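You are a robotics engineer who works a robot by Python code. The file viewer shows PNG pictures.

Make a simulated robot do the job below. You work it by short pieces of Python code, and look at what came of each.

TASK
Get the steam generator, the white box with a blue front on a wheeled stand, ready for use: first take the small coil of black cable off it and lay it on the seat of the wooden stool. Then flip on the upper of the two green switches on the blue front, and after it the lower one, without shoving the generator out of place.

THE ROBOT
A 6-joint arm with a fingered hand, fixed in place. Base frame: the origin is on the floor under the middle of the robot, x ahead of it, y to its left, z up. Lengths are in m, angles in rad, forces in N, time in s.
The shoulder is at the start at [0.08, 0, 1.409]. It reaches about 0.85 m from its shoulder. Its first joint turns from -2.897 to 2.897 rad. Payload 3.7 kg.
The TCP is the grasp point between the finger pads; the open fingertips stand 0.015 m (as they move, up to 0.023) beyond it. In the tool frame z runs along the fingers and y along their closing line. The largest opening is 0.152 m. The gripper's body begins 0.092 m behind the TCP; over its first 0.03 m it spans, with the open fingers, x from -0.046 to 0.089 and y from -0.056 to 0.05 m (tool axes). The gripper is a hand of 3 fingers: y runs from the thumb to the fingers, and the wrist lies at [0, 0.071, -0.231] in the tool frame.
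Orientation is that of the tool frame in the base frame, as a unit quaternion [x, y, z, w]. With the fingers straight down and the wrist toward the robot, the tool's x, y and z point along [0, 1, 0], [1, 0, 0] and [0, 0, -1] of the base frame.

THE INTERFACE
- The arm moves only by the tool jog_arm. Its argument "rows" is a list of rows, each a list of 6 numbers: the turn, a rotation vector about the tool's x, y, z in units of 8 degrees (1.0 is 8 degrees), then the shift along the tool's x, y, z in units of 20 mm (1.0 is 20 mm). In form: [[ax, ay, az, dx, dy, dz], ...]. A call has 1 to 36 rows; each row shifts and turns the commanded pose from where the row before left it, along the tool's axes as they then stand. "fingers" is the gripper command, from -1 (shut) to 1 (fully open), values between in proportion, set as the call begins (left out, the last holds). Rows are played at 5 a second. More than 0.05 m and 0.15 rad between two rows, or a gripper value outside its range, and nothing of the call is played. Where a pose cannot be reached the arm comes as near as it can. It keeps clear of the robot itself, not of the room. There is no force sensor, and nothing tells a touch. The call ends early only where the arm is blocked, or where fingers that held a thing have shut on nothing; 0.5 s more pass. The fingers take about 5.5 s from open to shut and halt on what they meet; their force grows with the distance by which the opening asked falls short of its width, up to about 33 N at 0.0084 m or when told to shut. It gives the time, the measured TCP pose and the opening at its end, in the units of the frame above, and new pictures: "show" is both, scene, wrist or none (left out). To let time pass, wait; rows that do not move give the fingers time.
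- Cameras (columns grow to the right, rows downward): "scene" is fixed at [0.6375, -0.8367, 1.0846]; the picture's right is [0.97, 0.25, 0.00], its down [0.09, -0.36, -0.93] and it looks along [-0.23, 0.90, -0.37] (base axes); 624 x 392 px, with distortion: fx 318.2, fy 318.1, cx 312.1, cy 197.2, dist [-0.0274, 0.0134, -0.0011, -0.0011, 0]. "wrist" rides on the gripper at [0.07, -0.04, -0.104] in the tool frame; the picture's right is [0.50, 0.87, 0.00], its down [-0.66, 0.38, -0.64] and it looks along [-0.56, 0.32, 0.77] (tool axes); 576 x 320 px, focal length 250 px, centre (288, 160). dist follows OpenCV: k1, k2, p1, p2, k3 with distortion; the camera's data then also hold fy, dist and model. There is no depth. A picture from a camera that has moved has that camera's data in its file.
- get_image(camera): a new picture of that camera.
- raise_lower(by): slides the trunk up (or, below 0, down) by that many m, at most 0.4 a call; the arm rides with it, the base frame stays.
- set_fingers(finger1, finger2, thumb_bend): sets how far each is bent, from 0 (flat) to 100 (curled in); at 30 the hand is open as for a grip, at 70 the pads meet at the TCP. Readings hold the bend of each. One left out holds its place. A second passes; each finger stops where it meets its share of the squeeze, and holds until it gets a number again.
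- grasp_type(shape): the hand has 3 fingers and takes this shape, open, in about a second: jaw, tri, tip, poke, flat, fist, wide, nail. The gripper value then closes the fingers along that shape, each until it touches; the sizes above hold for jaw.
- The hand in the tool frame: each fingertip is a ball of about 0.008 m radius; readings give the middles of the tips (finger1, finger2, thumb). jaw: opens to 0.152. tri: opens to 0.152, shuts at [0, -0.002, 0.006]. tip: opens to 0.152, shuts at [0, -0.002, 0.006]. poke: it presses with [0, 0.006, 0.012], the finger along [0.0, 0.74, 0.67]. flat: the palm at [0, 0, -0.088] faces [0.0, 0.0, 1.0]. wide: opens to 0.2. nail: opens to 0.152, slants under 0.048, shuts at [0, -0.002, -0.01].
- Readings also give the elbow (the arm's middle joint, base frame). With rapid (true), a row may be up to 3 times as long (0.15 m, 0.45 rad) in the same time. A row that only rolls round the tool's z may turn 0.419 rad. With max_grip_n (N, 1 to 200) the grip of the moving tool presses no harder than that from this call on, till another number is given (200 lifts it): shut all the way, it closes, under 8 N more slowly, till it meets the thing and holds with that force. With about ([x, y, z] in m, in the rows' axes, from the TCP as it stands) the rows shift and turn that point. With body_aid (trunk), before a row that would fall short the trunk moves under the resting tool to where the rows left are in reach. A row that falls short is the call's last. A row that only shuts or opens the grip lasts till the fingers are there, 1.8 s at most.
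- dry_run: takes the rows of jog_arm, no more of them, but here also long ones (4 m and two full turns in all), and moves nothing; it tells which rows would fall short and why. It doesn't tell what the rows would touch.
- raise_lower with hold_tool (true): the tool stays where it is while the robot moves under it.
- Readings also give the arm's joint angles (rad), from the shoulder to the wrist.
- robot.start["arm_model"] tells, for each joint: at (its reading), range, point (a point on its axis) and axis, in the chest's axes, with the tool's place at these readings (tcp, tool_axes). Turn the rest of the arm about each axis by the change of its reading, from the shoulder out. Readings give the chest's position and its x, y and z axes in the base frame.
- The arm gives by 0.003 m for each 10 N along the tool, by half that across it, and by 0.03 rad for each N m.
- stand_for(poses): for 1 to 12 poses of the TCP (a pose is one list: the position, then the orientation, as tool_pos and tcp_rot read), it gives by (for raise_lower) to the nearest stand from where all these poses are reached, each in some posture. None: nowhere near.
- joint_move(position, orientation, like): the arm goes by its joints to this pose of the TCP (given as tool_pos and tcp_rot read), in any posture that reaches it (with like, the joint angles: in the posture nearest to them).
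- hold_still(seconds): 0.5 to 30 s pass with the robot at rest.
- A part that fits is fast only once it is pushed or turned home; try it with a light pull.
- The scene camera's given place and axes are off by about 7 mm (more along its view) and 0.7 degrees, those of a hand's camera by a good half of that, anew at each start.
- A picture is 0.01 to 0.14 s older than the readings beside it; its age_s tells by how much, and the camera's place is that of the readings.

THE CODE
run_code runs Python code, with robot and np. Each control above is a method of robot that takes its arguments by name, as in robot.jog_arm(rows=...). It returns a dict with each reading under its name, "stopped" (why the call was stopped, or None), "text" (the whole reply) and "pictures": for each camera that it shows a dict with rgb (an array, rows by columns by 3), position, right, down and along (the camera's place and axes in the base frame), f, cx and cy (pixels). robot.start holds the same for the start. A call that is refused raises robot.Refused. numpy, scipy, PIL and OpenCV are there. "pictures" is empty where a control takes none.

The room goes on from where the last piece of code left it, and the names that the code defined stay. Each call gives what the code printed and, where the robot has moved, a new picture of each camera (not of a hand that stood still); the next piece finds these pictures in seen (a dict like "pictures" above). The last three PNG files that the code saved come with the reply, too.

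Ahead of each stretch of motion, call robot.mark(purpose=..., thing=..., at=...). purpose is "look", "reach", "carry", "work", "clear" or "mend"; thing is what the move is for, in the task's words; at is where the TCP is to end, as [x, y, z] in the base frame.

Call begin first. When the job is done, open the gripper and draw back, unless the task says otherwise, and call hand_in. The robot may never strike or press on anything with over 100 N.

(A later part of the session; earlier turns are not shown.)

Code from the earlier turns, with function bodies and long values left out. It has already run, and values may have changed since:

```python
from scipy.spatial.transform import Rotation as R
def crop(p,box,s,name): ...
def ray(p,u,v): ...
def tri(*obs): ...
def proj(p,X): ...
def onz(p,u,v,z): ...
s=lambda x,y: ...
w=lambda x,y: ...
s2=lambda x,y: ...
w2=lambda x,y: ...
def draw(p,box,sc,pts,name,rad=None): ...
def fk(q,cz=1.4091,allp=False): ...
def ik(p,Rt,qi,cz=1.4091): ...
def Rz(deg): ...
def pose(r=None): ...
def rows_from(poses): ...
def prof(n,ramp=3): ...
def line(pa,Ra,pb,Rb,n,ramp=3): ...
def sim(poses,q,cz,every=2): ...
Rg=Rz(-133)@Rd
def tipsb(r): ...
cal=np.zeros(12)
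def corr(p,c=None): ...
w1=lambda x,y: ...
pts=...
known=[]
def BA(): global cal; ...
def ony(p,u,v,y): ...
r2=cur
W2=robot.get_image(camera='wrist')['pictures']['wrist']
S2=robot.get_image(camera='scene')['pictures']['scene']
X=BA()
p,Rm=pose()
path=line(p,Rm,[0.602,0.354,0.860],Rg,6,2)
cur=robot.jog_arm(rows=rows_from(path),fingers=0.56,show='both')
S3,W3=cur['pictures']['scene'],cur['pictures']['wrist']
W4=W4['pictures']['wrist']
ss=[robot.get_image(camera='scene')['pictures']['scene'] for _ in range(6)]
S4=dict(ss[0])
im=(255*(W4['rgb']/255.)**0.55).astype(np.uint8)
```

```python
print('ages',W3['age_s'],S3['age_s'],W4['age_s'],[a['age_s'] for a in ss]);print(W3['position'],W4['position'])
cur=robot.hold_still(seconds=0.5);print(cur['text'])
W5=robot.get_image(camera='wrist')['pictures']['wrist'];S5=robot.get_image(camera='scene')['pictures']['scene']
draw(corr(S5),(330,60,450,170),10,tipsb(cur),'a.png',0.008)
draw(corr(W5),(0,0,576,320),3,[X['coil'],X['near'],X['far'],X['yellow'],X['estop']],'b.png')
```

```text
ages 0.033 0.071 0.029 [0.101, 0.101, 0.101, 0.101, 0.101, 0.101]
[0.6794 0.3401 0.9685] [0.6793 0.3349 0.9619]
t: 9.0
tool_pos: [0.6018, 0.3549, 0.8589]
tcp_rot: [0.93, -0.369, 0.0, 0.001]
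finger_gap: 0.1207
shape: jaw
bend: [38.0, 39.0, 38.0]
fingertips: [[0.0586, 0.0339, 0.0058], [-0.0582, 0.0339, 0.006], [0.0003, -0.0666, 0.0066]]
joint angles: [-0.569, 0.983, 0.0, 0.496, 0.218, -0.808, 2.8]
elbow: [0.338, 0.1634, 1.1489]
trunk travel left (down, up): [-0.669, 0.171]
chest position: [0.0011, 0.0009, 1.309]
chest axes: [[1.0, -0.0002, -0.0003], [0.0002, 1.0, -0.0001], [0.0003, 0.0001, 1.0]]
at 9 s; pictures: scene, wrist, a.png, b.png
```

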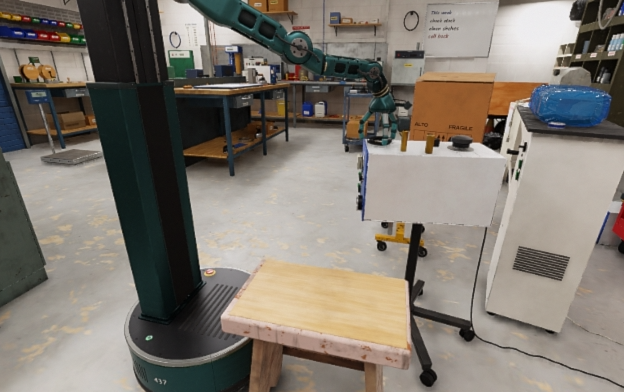

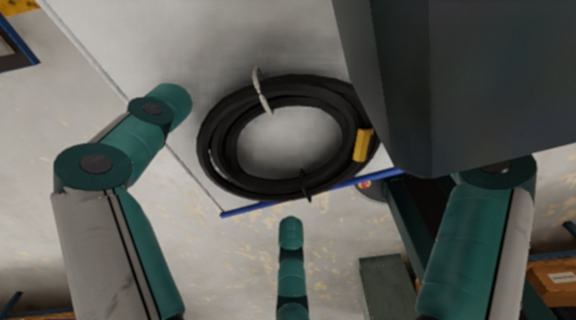

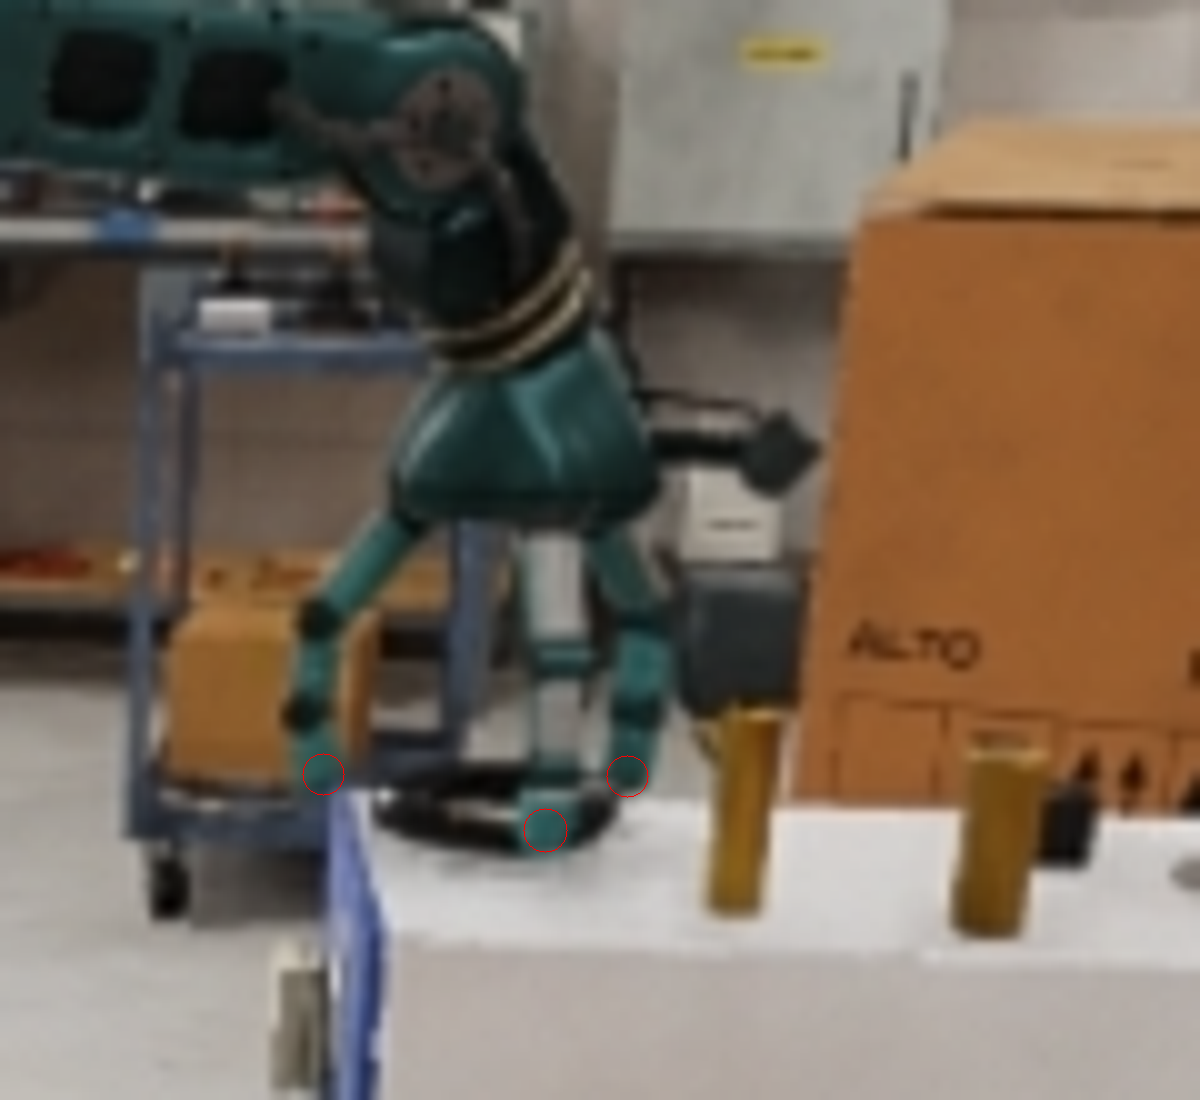

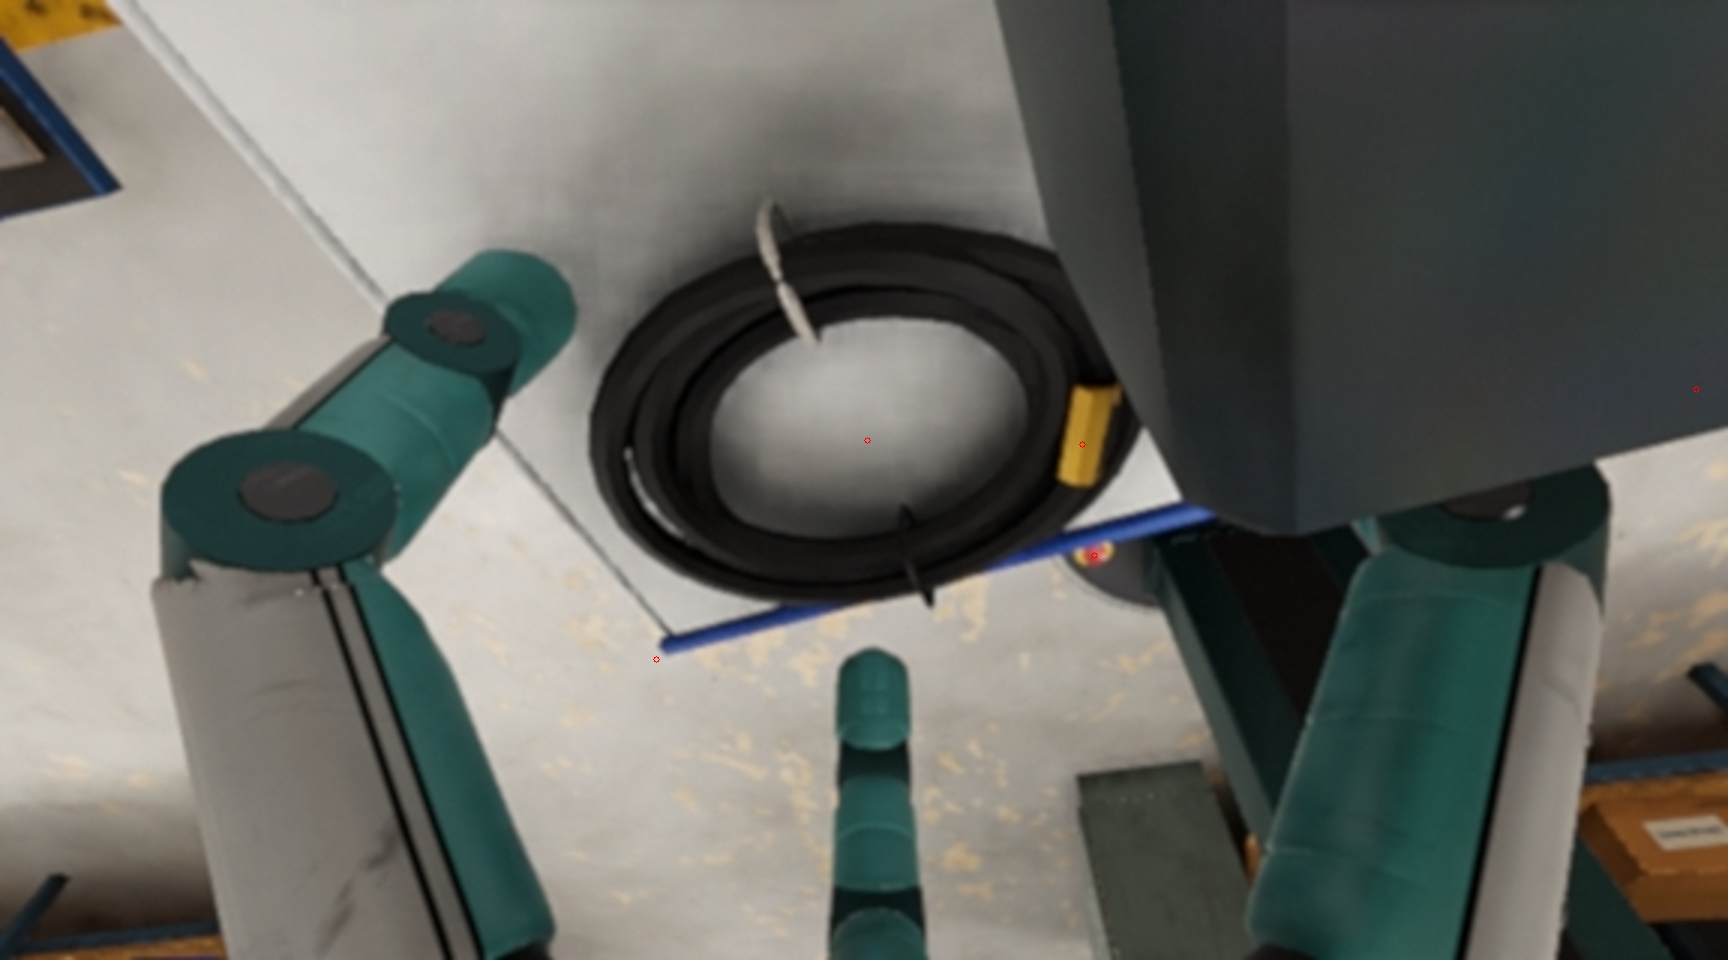

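```python
robot.mark(purpose="reach",thing="small coil of black cable",at=[0.6025,0.352,0.8535])
p,Rm=pose()
path=[(p,Rm),(np.array([0.6025,0.352,0.858]),Rm),(np.array([0.6025,0.352,0.8555]),Rm),(np.array([0.6025,0.352,0.8535]),Rm)]
cur=robot.jog_arm(rows=rows_from(path));print(cur['tool_pos'],cur['tcp_rot'],cur['bend'],cur['stopped'])
if abs(cur['tool_pos'][2]-0.8535)<0.0025:
    cur=robot.jog_arm(rows=[[0]*6]*3,fingers=-1,max_grip_n=10);print(cur['text'])
W6=robot.get_image(camera='wrist')['pictures']['wrist'];S6=robot.get_image(camera='scene')['pictures']['scene']
print(np.round(tipsb(cur),4))
draw(corr(S6),(330,60,450,170),10,tipsb(cur),'a.png',0.008)
draw(corr(W6),(0,0,576,320),3,tipsb(cur),'b.png',0.008)
```

```text
[0.6001, 0.3517, 0.8531] [0.93, -0.369, 0.0, 0.001] [38.0, 39.0, 38.0] None
t: 12.1
tool_pos: [0.5992, 0.3514, 0.8529]
tcp_rot: [0.93, -0.368, 0.0, 0.0]
finger_gap: 0.096
shape: jaw
bend: [43.0, 48.0, 44.0]
fingertips: [[0.0507, 0.0295, 0.0062], [-0.0427, 0.0254, 0.0062], [-0.0004, -0.06, 0.0065]]
joint angles: [-0.567, 0.983, 0.0, 0.473, 0.227, -0.785, 2.787]
elbow: [0.3354, 0.1651, 1.1485]
joints allow a turn about the tool's z of: [0.0, -0.175]
trunk travel left (down, up): [-0.669, 0.171]
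chest position: [0.0007, 0.0009, 1.309]
chest axes: [[1.0, 0.0, 0.0], [0.0, 1.0, -0.0001], [0.0, 0.0001, 1.0]]
[[0.616  0.2952 0.8467]
 [0.5507 0.3621 0.8467]
 [0.64   0.3954 0.8464]]
at 12 s; pictures: scene, wrist, a.png, b.png
```

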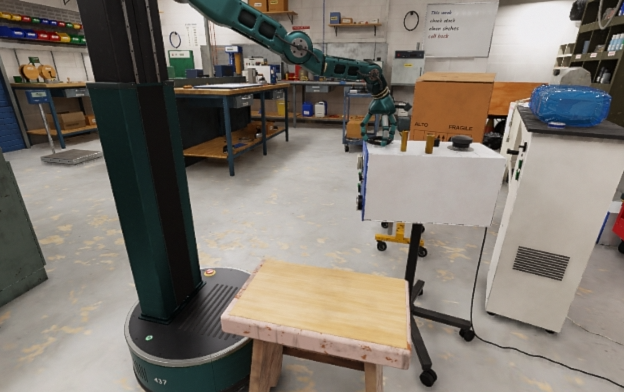

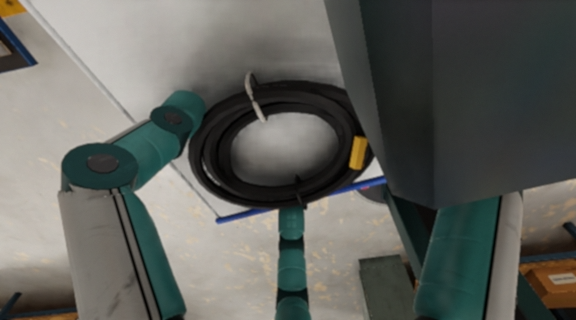

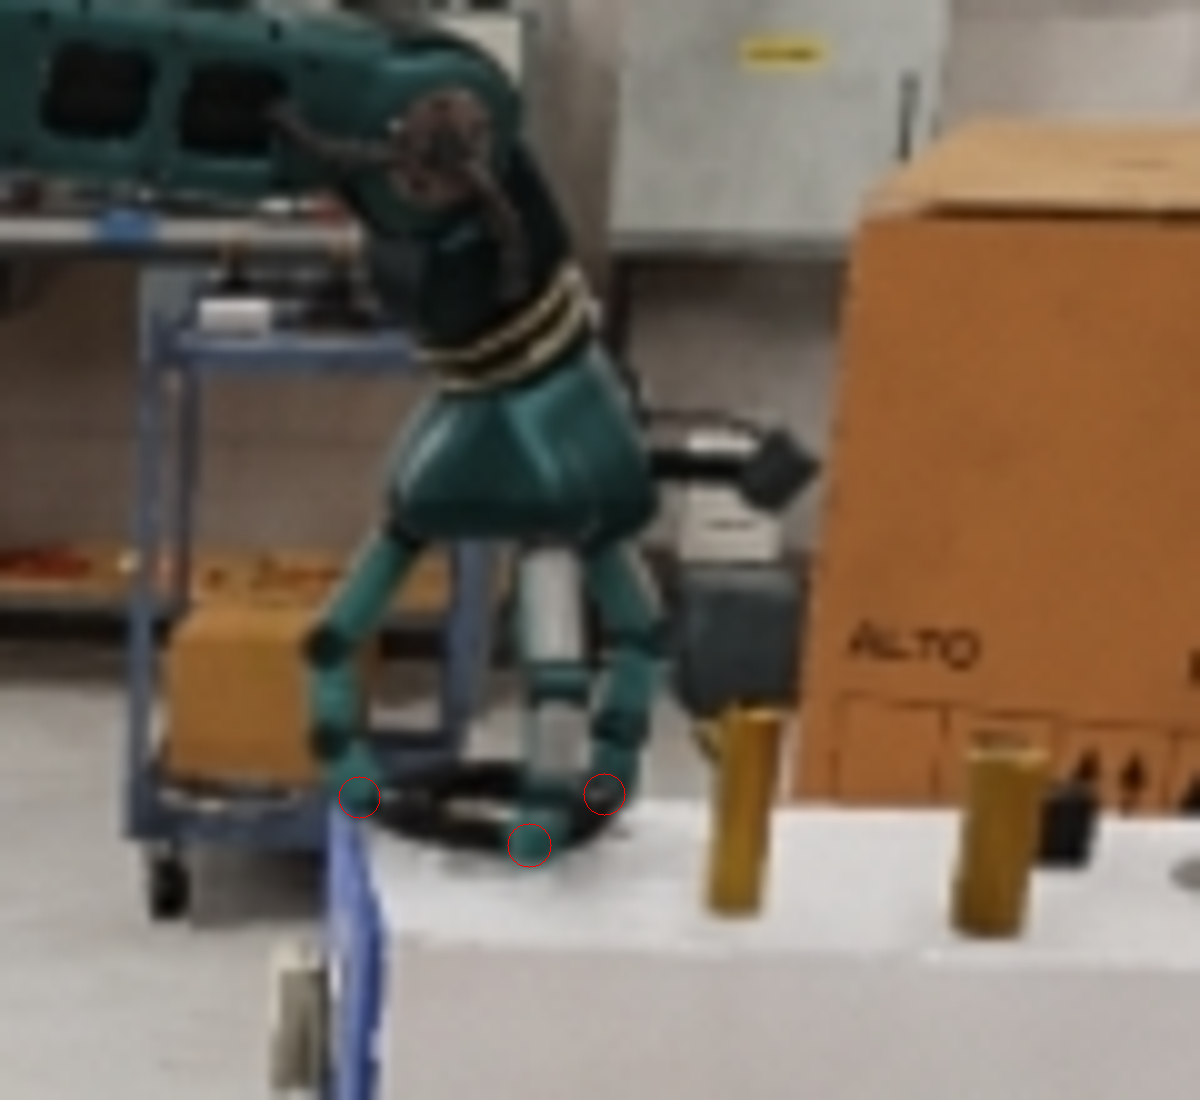

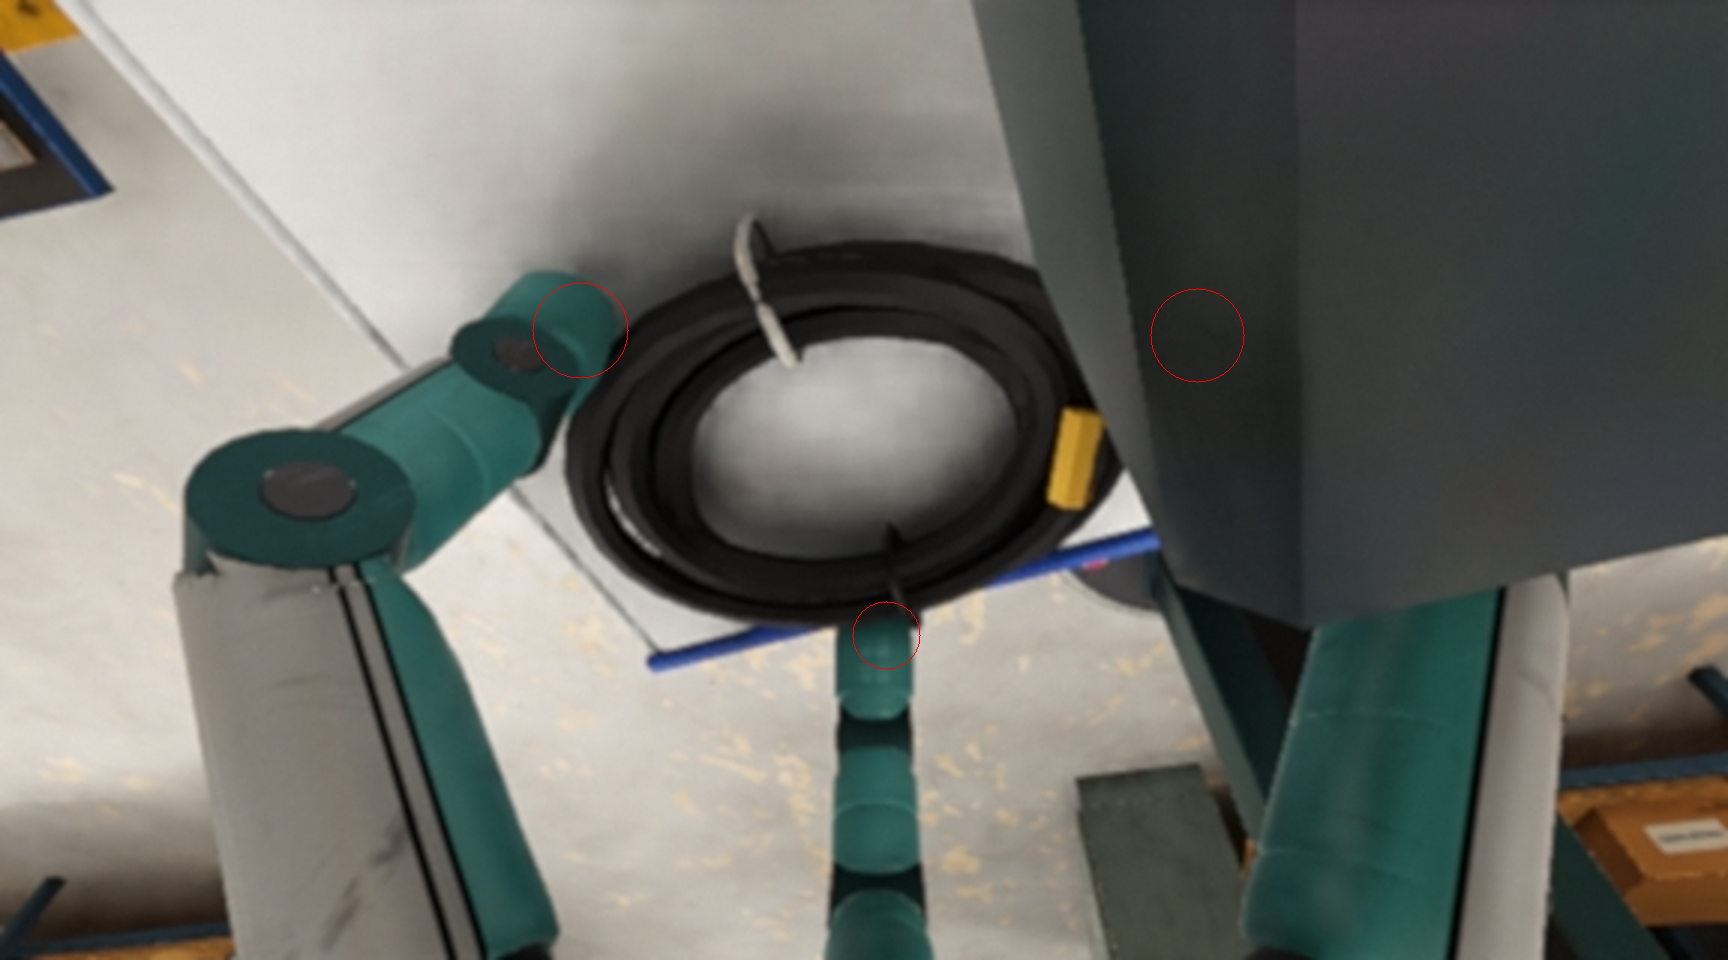

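```python
robot.mark(purpose="carry",thing="small coil of black cable",at=[0.48,-0.14,0.529])
p,Rm=pose();zgrip=p[2]
cur=robot.jog_arm(rows=rows_from(line(p,Rm,p+[-0.006,0,0.04],Rm,5,2)),show='both');print(cur['text'])
S7,W7=cur['pictures']['scene'],cur['pictures']['wrist']
draw(corr(S7),(330,60,450,170),8,tipsb(cur),'a.png',0.008)
draw(corr(W7),(0,0,576,320),3,[X['near'],X['far']],'b.png')
```

```text
t: 13.4
tool_pos: [0.5958, 0.3519, 0.893]
tcp_rot: [0.929, -0.369, 0.0, -0.001]
finger_gap: 0.0963
shape: jaw
bend: [43.0, 48.0, 44.0]
fingertips: [[0.0507, 0.0295, 0.0062], [-0.0427, 0.0254, 0.0062], [-0.0004, -0.06, 0.0065]]
joint angles: [-0.572, 0.909, 0.0, 0.784, 0.183, -1.016, 2.857]
elbow: [0.3225, 0.1584, 1.1263]
joints allow a turn about the tool's z of: [0.0, -0.524]
trunk travel left (down, up): [-0.669, 0.171]
chest position: [0.001, 0.001, 1.309]
chest axes: [[1.0, 0.0, -0.0002], [0.0, 1.0, -0.0002], [0.0002, 0.0002, 1.0]]
at 13 s; pictures: scene, wrist, a.png, b.png
```

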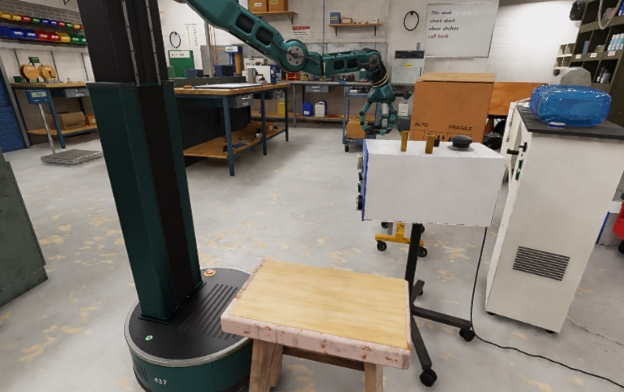

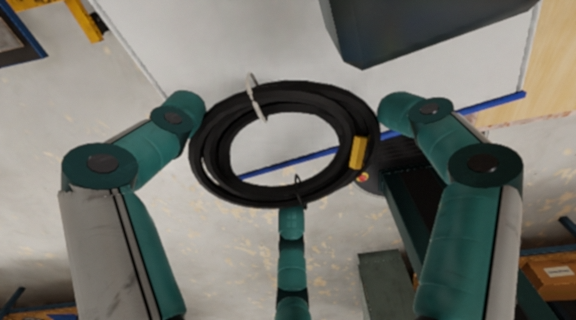

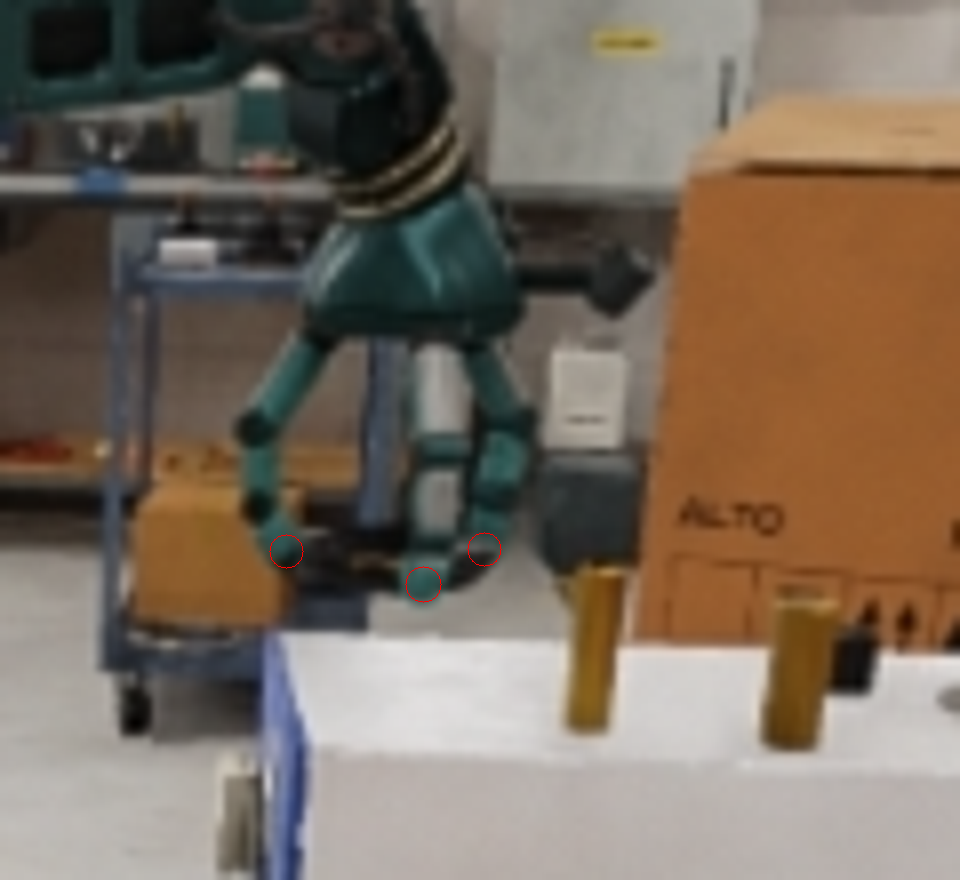

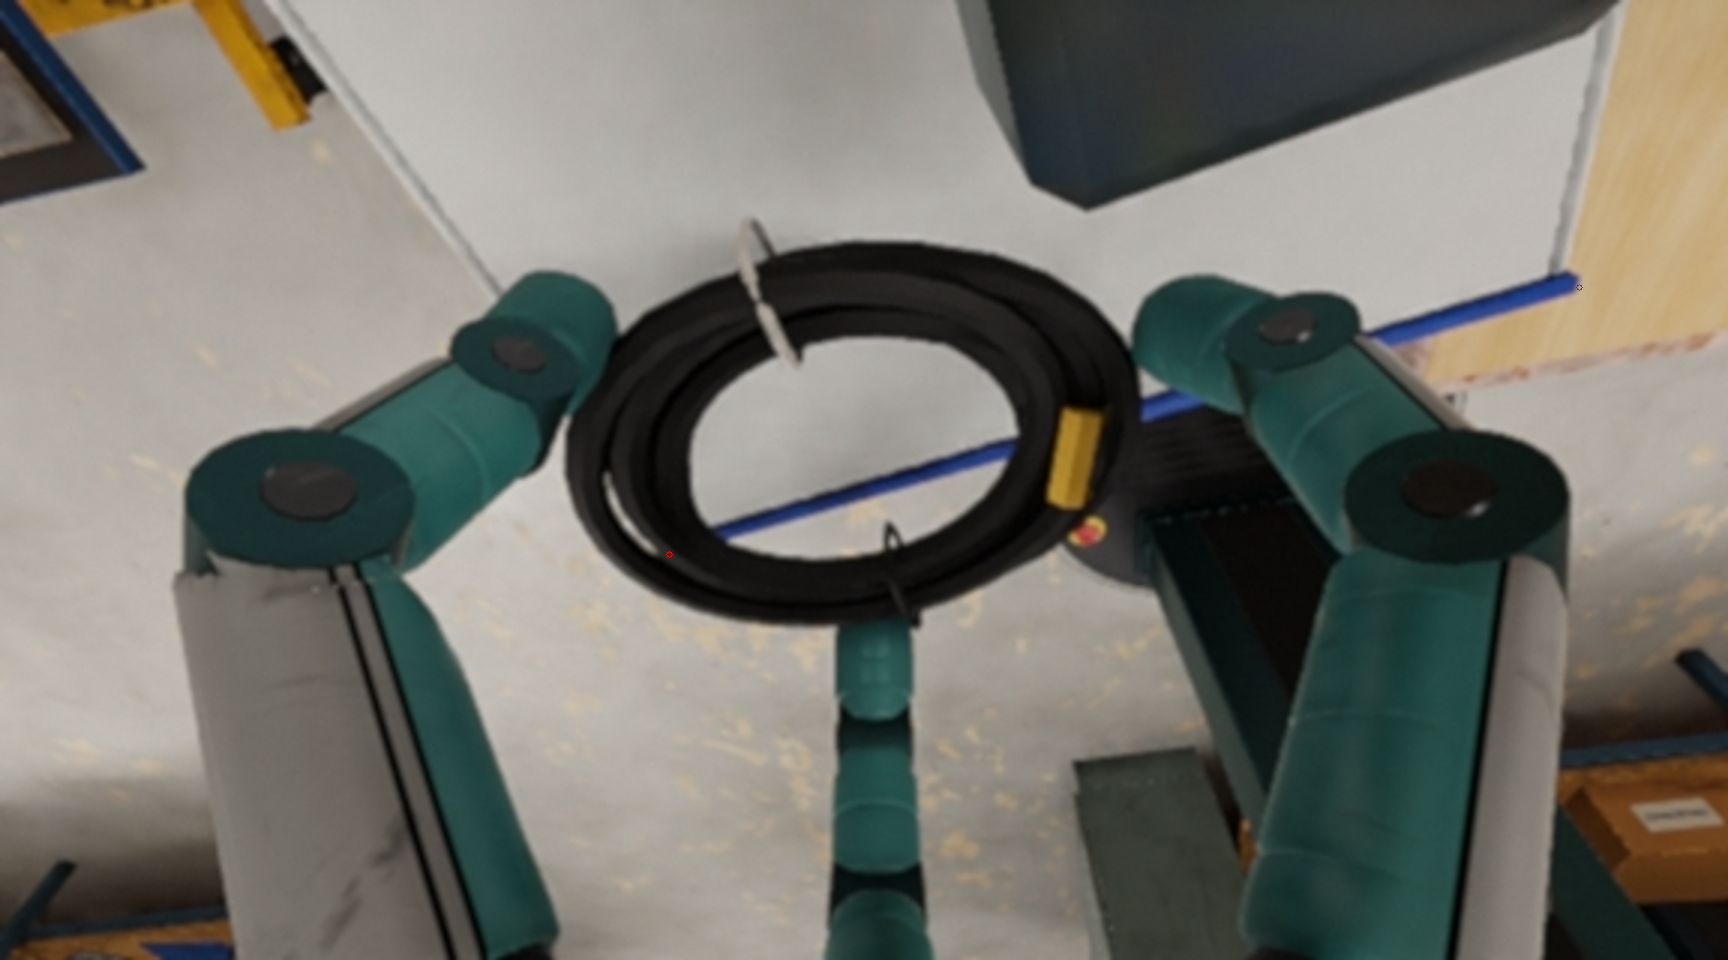

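```python
e_=X['far']-X['near'];e_[2]=0;e_/=np.linalg.norm(e_)   # along panel, to the left
n_=np.array([e_[1],-e_[0],0]);up=np.array([0,0,1.])
print(n_)
def Rpoke(roll,tilt=0):
    # roll 0: tool y to the right; 90: tool y down
    y=-e_*np.cos(np.radians(roll))-up*np.sin(np.radians(roll))
    M=np.array([np.cross(y,n_),y,n_]).T
    return M@R.from_euler('x',tilt,degrees=True).as_matrix()
def bez(ctrl,Ra,Rb,n,ramp=3,rot=lambda t:t):
    ctrl=np.array(ctrl,float);from math import comb
    k=len(ctrl)-1;T=np.linspace(0,1,400)
    C=sum(comb(k,i)*((1-T)**(k-i)*T**i)[:,None]*ctrl[i] for i in range(k+1))
    L=np.r_[0,np.cumsum(np.linalg.norm(np.diff(C,axis=0),axis=1))];L/=L[-1]
    wv=R.from_matrix(Rb@Ra.T).as_rotvec()
    return [(np.array([np.interp(t,L,C[:,j]) for j in range(3)]),R.from_rotvec(wv*rot(t)).as_matrix()@Ra) for t in prof(n,ramp)]
p,Rm=pose()
carry=bez([p,[0.53,0.27,0.91],[0.50,-0.08,0.91],[0.50,-0.13,0.80]],Rm,Rg,18)
q=sim(carry,np.array(cur['joint angles']),1.309)
qs,e=ik(np.array([0.5,-0.13,0.528]),Rg,q,1.08);print(qs.round(2),e)
for cz in [1.08,1.0]:
  for roll in [0,45,90]:
    for tilt in [-15,0,25]:
        q,e=ik(np.array([0.515,0.39,0.65]),Rpoke(roll,tilt),qs,cz)
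        print(cz,roll,tilt,q.round(2),round(e,4))
```

```text
[0.99030718 0.13889452 0.        ]
0 [0.596 0.352 0.893] [-0.57  0.91  0.    0.78  0.18 -1.01  2.86] 0.0
2 [0.582 0.33  0.896] [-0.55  0.8   0.    1.02  0.19 -1.14  2.86] 0.0
4 [0.56  0.273 0.9  ] [-0.47  0.64  0.    1.35  0.22 -1.33  2.82] 0.0
6 [0.543 0.206 0.901] [-0.36  0.51  0.    1.59  0.29 -1.46  2.75] 0.0
8 [0.529 0.137 0.898] [-0.21  0.42  0.    1.73  0.38 -1.55  2.65] 0.0
10 [0.519 0.069 0.89 ] [-0.04  0.37  0.    1.8   0.47 -1.62  2.52] 0.0
12 [0.51  0.001 0.877] [ 0.13  0.33  0.    1.8   0.55 -1.66  2.38] 0.0
14 [ 0.504 -0.065  0.855] [ 0.3   0.33  0.    1.71  0.62 -1.67  2.21] 0.0
16 [ 0.5   -0.115  0.821] [ 0.42  0.35  0.    1.56  0.65 -1.62  2.03] 0.0
18 [ 0.5  -0.13  0.8 ] [ 0.45  0.35  0.    1.46  0.66 -1.57  1.95] 0.0
[ 0.45  0.35  0.    1.31  0.67 -1.45  1.85] 5.689072966239205e-13
1.08 0 -15 [-1.05  0.43  0.    0.75  0.93  0.61  0.74] 0.0
1.08 0 0 [-0.93  0.25  0.    1.03  0.3   0.3   1.28] 0.0
1.08 0 25 [-0.63  0.21  0.    1.09  1.91 -0.69 -0.43] 0.0
1.08 45 -15 [-1.06  0.46  0.    0.66  0.72  0.95  1.63] 0.0
1.08 45 0 [-0.96  0.36  0.    0.72  0.3   0.96  1.94] 0.0164
1.08 45 25 [-0.74  0.5   0.    0.24  2.85 -1.49 -0.89] 0.0409
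1.08 90 -15 [-1.01  0.31  0.    1.04  0.93  0.96  2.13] 0.0392
1.08 90 0 [-0.95  0.25  0.    1.09  0.68  0.96  2.29] 0.0865
1.08 90 25 [-0.88  0.19  0.    1.19  0.35  0.96  2.44] 0.1738
1.0 0 -15 [-1.05  0.3   0.    1.31 -1.44 -0.47  3.  ] 0.0092
1.0 0 0 [-0.93  0.19  0.    1.44 -1.03 -0.1   2.6 ] 0.0
1.0 0 25 [-0.63  0.14  0.    1.49  1.48 -0.64  0.11] 0.0
1.0 45 -15 [-1.06  0.32  0.    1.21  1.03  0.68  1.19] 0.0
1.0 45 0 [-0.97  0.27  0.    1.13  0.4   0.71  1.77] 0.0
1.0 45 25 [-0.74  0.4   0.    0.64  2.84 -1.28 -0.83] 0.0
1.0 90 -15 [-1.05  0.32  0.    1.24  1.04  0.96  1.9 ] 0.0101
1.0 90 0 [-0.99  0.27  0.    1.22  0.73  0.96  2.15] 0.0505
1.0 90 25 [-0.89  0.21  0.    1.28  0.36  0.96  2.38] 0.1332
at 13 s; pictures: none, as the robot has not moved
```

```python
robot.mark(purpose="carry",thing="small coil of black cable",at=[0.50,-0.13,0.529])
rows=rows_from(carry);d=robot.dry_run(rows=rows);print(d['text'])
assert 'every row' in d['text']
cur=robot.jog_arm(rows=rows,show='both');print(cur['text']);r8=cur
S8,W8=cur['pictures']['scene'],cur['pictures']['wrist']
if cur['stopped'] is None and cur['finger_gap']>0.09:
    cur=robot.raise_lower(by=-0.23);print(cur['text']);r9=cur
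W9=robot.get_image(camera='wrist')['pictures']['wrist'];S9=robot.get_image(camera='scene')['pictures']['scene']
stp=[X[k] for k in ['st1','st2','st3','st4','estop']]
draw(corr(S9),(200,170,440,392),5,tipsb(cur),'a.png',0.008)
draw(corr(W8),(0,0,576,320),3,stp,'b.png')
draw(corr(W9),(0,0,576,320),3,stp,'c.png')
```

```text
every row is in reach
fingertips at the last pose, as now bent (base frame): [[0.518, -0.187, 0.796], [0.452, -0.12, 0.796], [0.541, -0.087, 0.796]]
t: 17.6
tool_pos: [0.499, -0.1348, 0.8011]
tcp_rot: [0.931, -0.364, 0.0, 0.001]
finger_gap: 0.0963
shape: jaw
bend: [43.0, 48.0, 44.0]
fingertips: [[0.0507, 0.0295, 0.0062], [-0.0427, 0.0254, 0.0062], [-0.0004, -0.06, 0.0065]]
joint angles: [0.461, 0.356, 0.0, 1.463, 0.663, -1.583, 1.946]
elbow: [0.2198, -0.0674, 0.999]
joints allow a turn about the tool's z of: [0.873, -0.873]
trunk travel left (down, up): [-0.669, 0.171]
chest position: [0.0009, 0.0007, 1.309]
chest axes: [[1.0, 0.0, -0.0001], [0.0, 1.0, 0.0001], [0.0001, -0.0001, 1.0]]
t: 20.9
tool_pos: [0.5, -0.1325, 0.5719]
tcp_rot: [0.931, -0.365, 0.0, 0.001]
finger_gap: 0.0962
shape: jaw
bend: [43.0, 48.0, 44.0]
fingertips: [[0.0507, 0.0295, 0.0062], [-0.0427, 0.0254, 0.0062], [-0.0004, -0.06, 0.0065]]
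joint angles: [0.461, 0.356, 0.0, 1.47, 0.661, -1.587, 1.95]
elbow: [0.2175, -0.0673, 0.7717]
trunk travel left (down, up): [-0.439, 0.401]
chest position: [0.0003, -0.0003, 1.0783]
chest axes: [[1.0, 0.0, -0.0001], [0.0, 1.0, 0.0001], [0.0001, -0.0001, 1.0]]
at 21 s; pictures: scene, wrist, a.png, b.png, c.png
```

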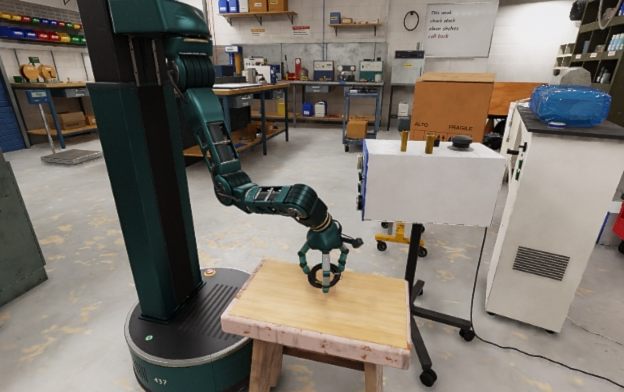

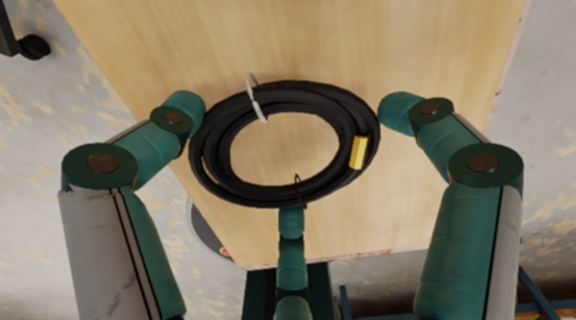

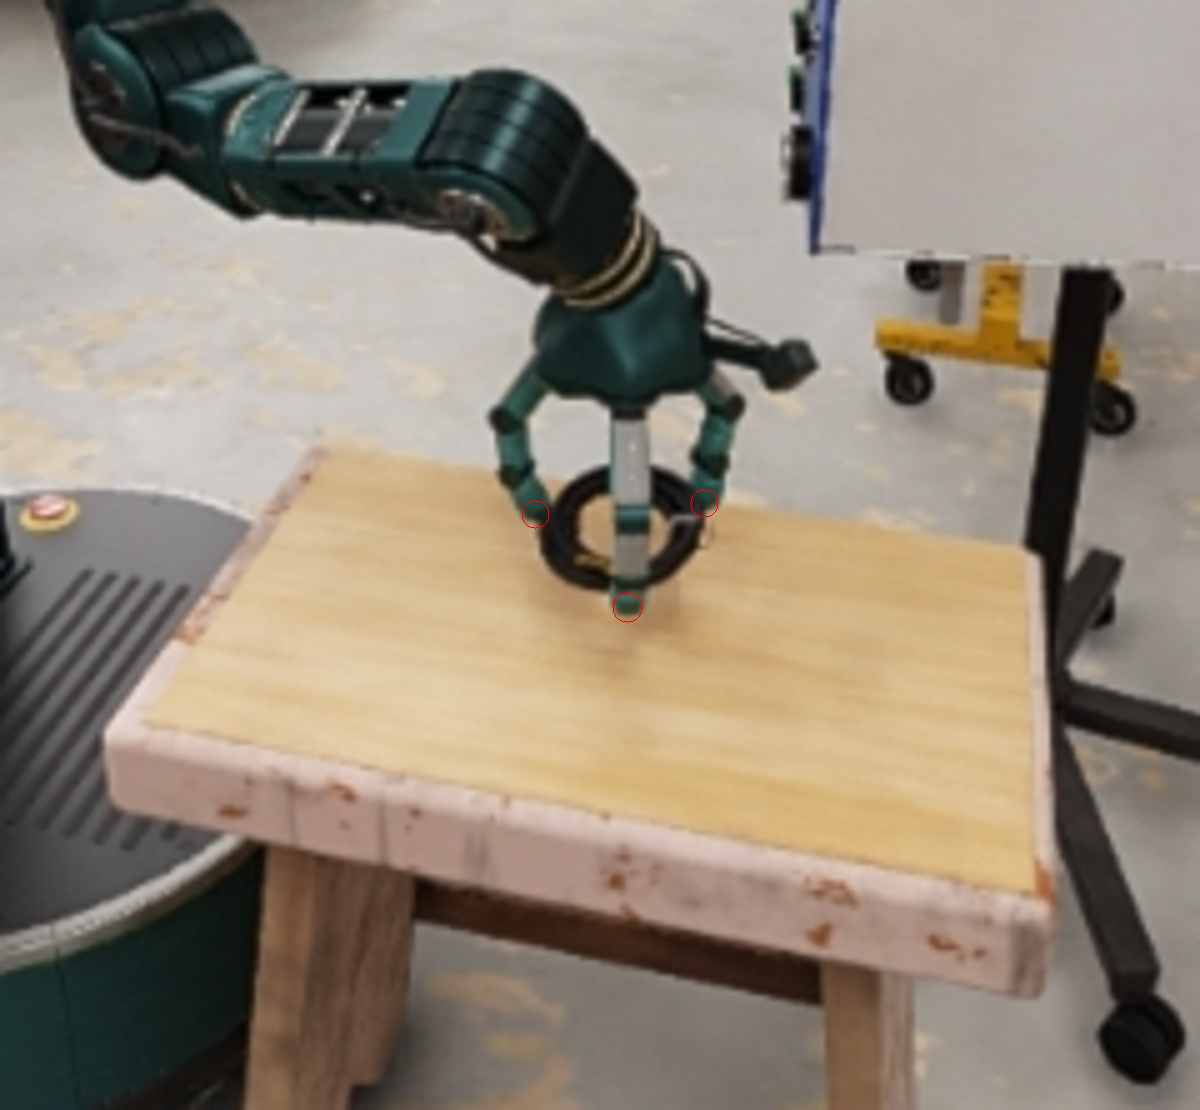

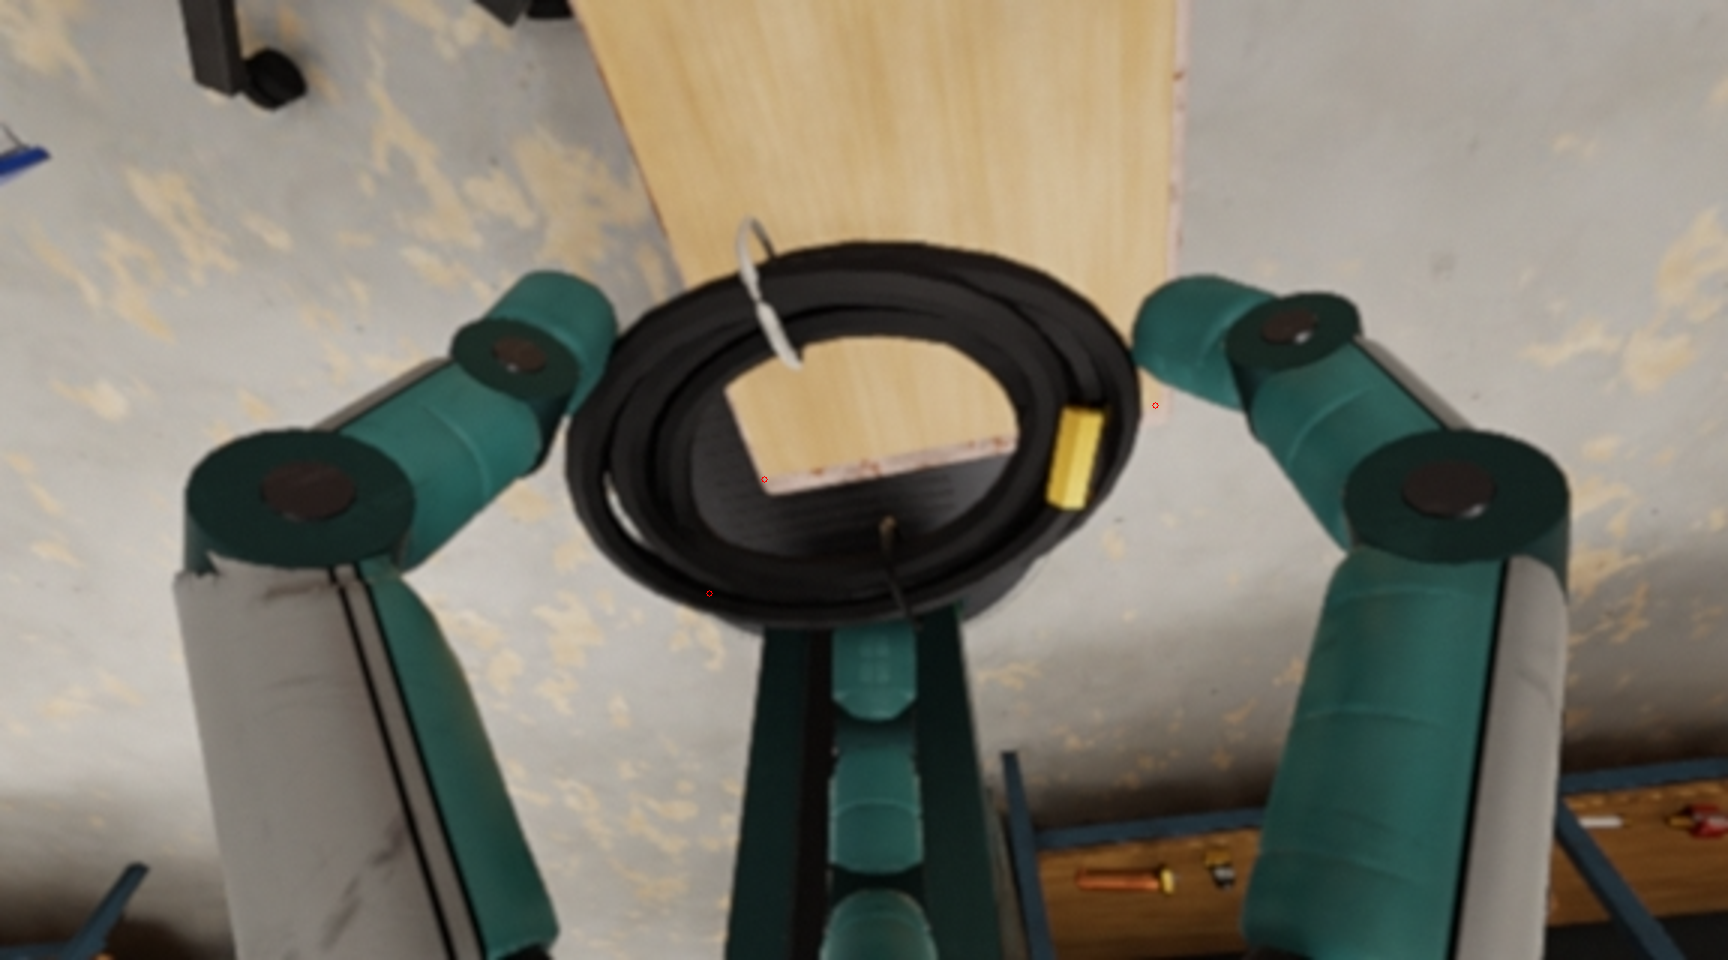

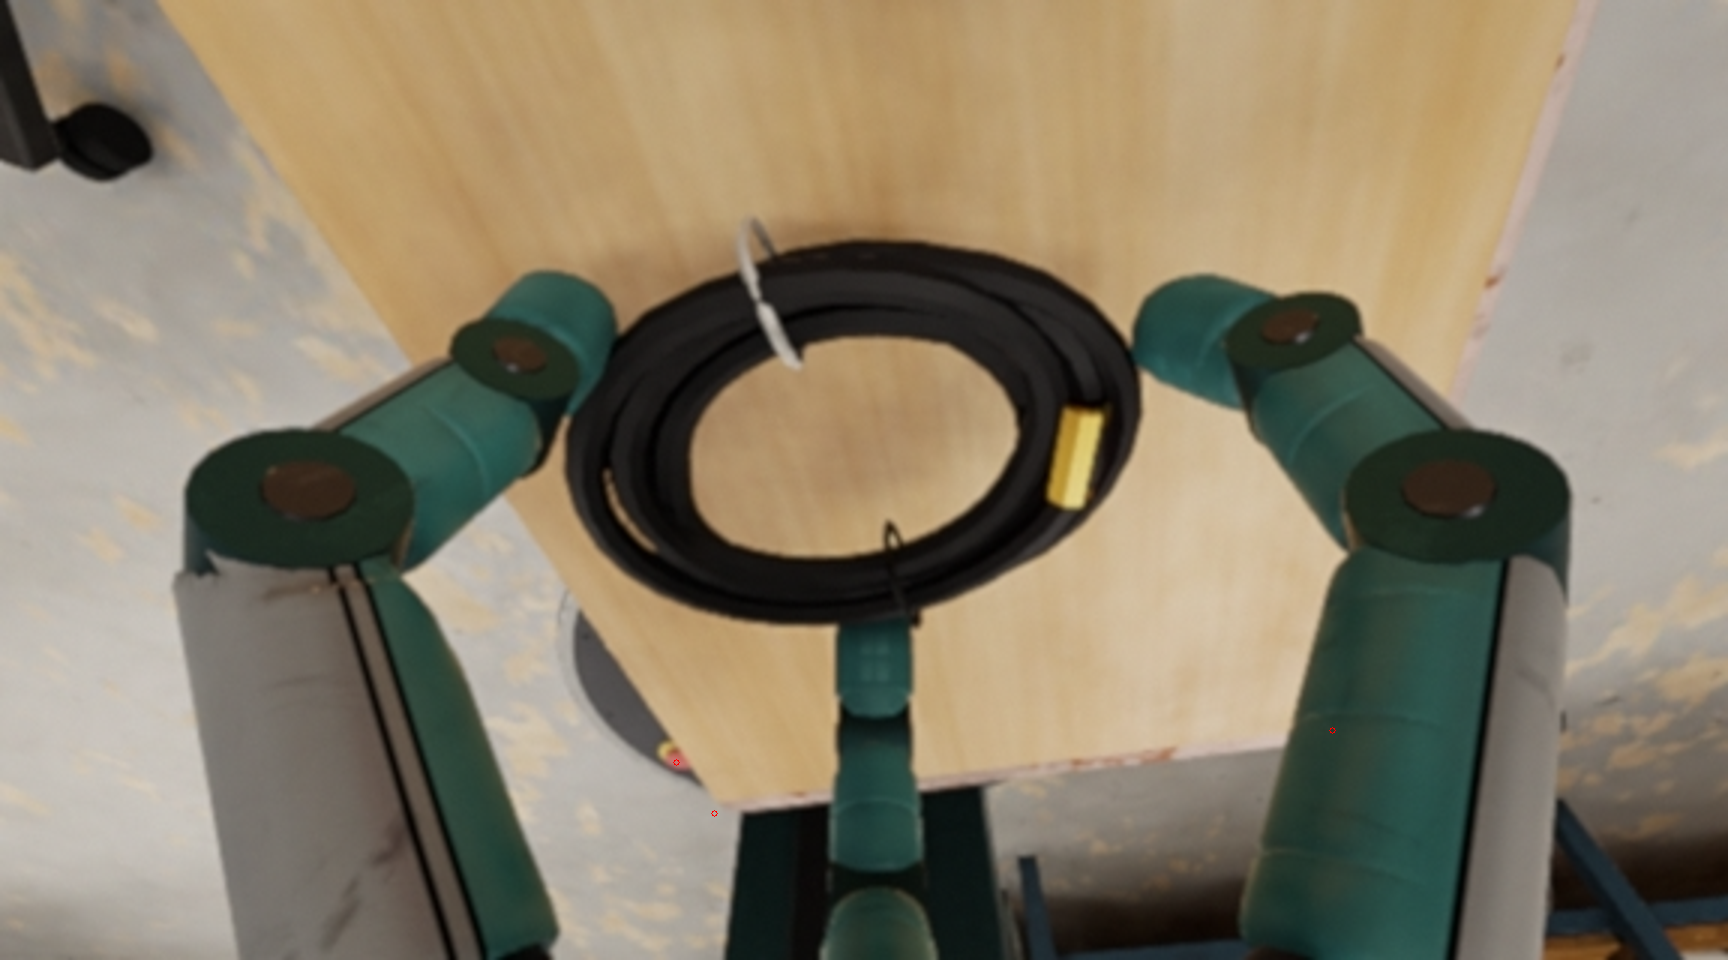

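```python
pts['st1']+= [(W8,765/3,481/3),(W9,717/3,804/3)]
pts['spotA']=[(S9,200+605/5,170+816/5),(W8,1180/3,75/3),(W9,1560/3,61/3)]
pts['spotB']=[(S9,200+505/5,170+802/5),(W9,1492/3,281/3)]
for Xk,(u,v) in zip(tipsb(r9),[(628,602),(533,510),(706,501)]): known.append((Xk,S9,200+u/5,170+v/5,0.7))
for Xk,(u,v) in zip(tipsb(r2),[(538,718),(256,657),(638,659)]): known.append((Xk,S2,330+u/10,60+v/10,0.5))
pts['far'].append((W5,661/3,655/3));pts['near'].append((W7,1578/3,289/3))
X=BA()
```

```text
cal [ 0.0018  0.0101 -0.0043  0.0023 -0.0014 -0.0062  0.0108  0.0048 -0.0016
 -0.0036 -0.0035 -0.0066] rms 6.02
near [0.5702 0.191  0.8371] [0.0011 0.0011 0.0014] [[-1.0, -0.7], [-0.2, 0.5], [-0.0, 0.3], [-0.3, -0.0], [0.2, -0.4]]
far [0.5369 0.4291 0.8372] [0.0009 0.0009 0.0014] [[0.4, -0.8], [-0.0, -0.6], [0.1, -0.0], [1.4, -0.6], [-0.6, 0.5]]
coil [0.6014 0.3558 0.8441] [0.0009 0.001  0.0023] [[-0.0, 0.8], [-0.5, 0.8], [-0.4, 0.0]]
yellow [0.596  0.3152 0.8513] [0.0008 0.0007 0.0016] [[0.2, -0.1], [-0.2, 0.2], [0.2, -0.1]]
gauge [0.5467 0.23   0.6425] [0.0018 0.0021 0.0021] [[-0.4, 0.1], [0.3, 0.1]]
b1top [0.6856 0.2551 0.904 ] [0.0021 0.0023 0.0018] [[0.3, -0.3], [-0.2, -0.2]]
b1base [0.6863 0.2559 0.8356] [0.0019 0.0022 0.0018] [[-0.3, 0.2], [0.2, 0.2]]
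boxtop [0.6792 0.3053 0.9373] [0.0024 0.0023 0.0019] [[-0.4, 0.5], [0.2, 0.2]]
st1 [ 0.2836 -0.0142  0.5104] [0.002  0.0014 0.0019] [[0.1, 0.2], [0.0, -0.7], [0.2, -0.9], [-0.0, 0.5]]
st2 [ 0.7228 -0.013   0.5096] [0.0023 0.003  0.0024] [[-0.4, 0.1], [0.7, 0.3]]
st3 [ 0.7237 -0.2712  0.508 ] [0.002  0.0027 0.0027] [[0.2, -0.1], [-0.6, -0.2]]
st4 [ 0.2861 -0.2755  0.5095] [0.0021 0.0016 0.0017] [[-0.2, -0.1], [0.2, 0.2], [-0.1, -0.1]]
estop [-0.0774  0.1953  0.2562] [0.0026 0.002  0.0036] [[0.6, 0.2], [-0.1, -0.1], [-0.1, 0.1], [0.4, 0.1]]
spotA [ 0.5268 -0.2776  0.5112] [0.0011 0.0011 0.0014] [[0.1, 0.1], [0.1, -41.0], [-0.1, 0.4]]
spotB [ 0.4783 -0.2795  0.5097] [0.0013 0.0012 0.0015] [[0.1, 0.1], [0.0, 0.0]]
at 21 s; pictures: none, as the robot has not moved
```

```python
pts['spotB'].append(pts['spotA'].pop(1))
import io,contextlib
with contextlib.redirect_stdout(io.StringIO()): X=BA()
print(cal.round(4),[X[k].round(4) for k in ['spotA','spotB','st1','st4','near','far']])
robot.mark(purpose="carry",thing="small coil of black cable",at=[0.50,-0.133,0.526])
p,Rm=pose()
zs=[p[2],0.565,0.554,0.543,0.535,0.530,0.5275,0.526]
cur=robot.jog_arm(rows=rows_from([(np.array([p[0],p[1],z]),Rm) for z in zs]),show='both');print(cur['text'])
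Sa,Wa=cur['pictures']['scene'],cur['pictures']['wrist']
draw(corr(Sa),(280,230,380,320),10,tipsb(cur),'a.png',0.008)
draw(corr(Wa),(0,0,576,320),3,[],'b.png')
```

```text
[ 0.0017  0.0101 -0.0043  0.0023 -0.0015 -0.0068  0.0104  0.0048 -0.0019
 -0.0036 -0.0036 -0.0069] [array([ 0.5271, -0.2778,  0.511 ]), array([ 0.4779, -0.2801,  0.5092]), array([ 0.2835, -0.0142,  0.5105]), array([ 0.2861, -0.2758,  0.5094]), array([0.5704, 0.1909, 0.8371]), array([0.5369, 0.4291, 0.8373])]
t: 22.9
tool_pos: [0.4998, -0.1329, 0.5292]
tcp_rot: [0.931, -0.364, 0.002, 0.0]
finger_gap: 0.0961
shape: jaw
bend: [43.0, 48.0, 44.0]
fingertips: [[0.0507, 0.0295, 0.0062], [-0.0427, 0.0254, 0.0062], [-0.0004, -0.06, 0.0065]]
joint angles: [0.461, 0.351, 0.0, 1.316, 0.668, -1.461, 1.85]
elbow: [0.2121, -0.0668, 0.7691]
joints allow a turn about the tool's z of: [0.873, -5.061]
trunk travel left (down, up): [-0.439, 0.401]
chest position: [-0.001, 0.0005, 1.0788]
chest axes: [[1.0, -0.0001, 0.0006], [0.0001, 1.0, 0.0001], [-0.0006, -0.0001, 1.0]]
at 23 s; pictures: scene, wrist, a.png, b.png
```

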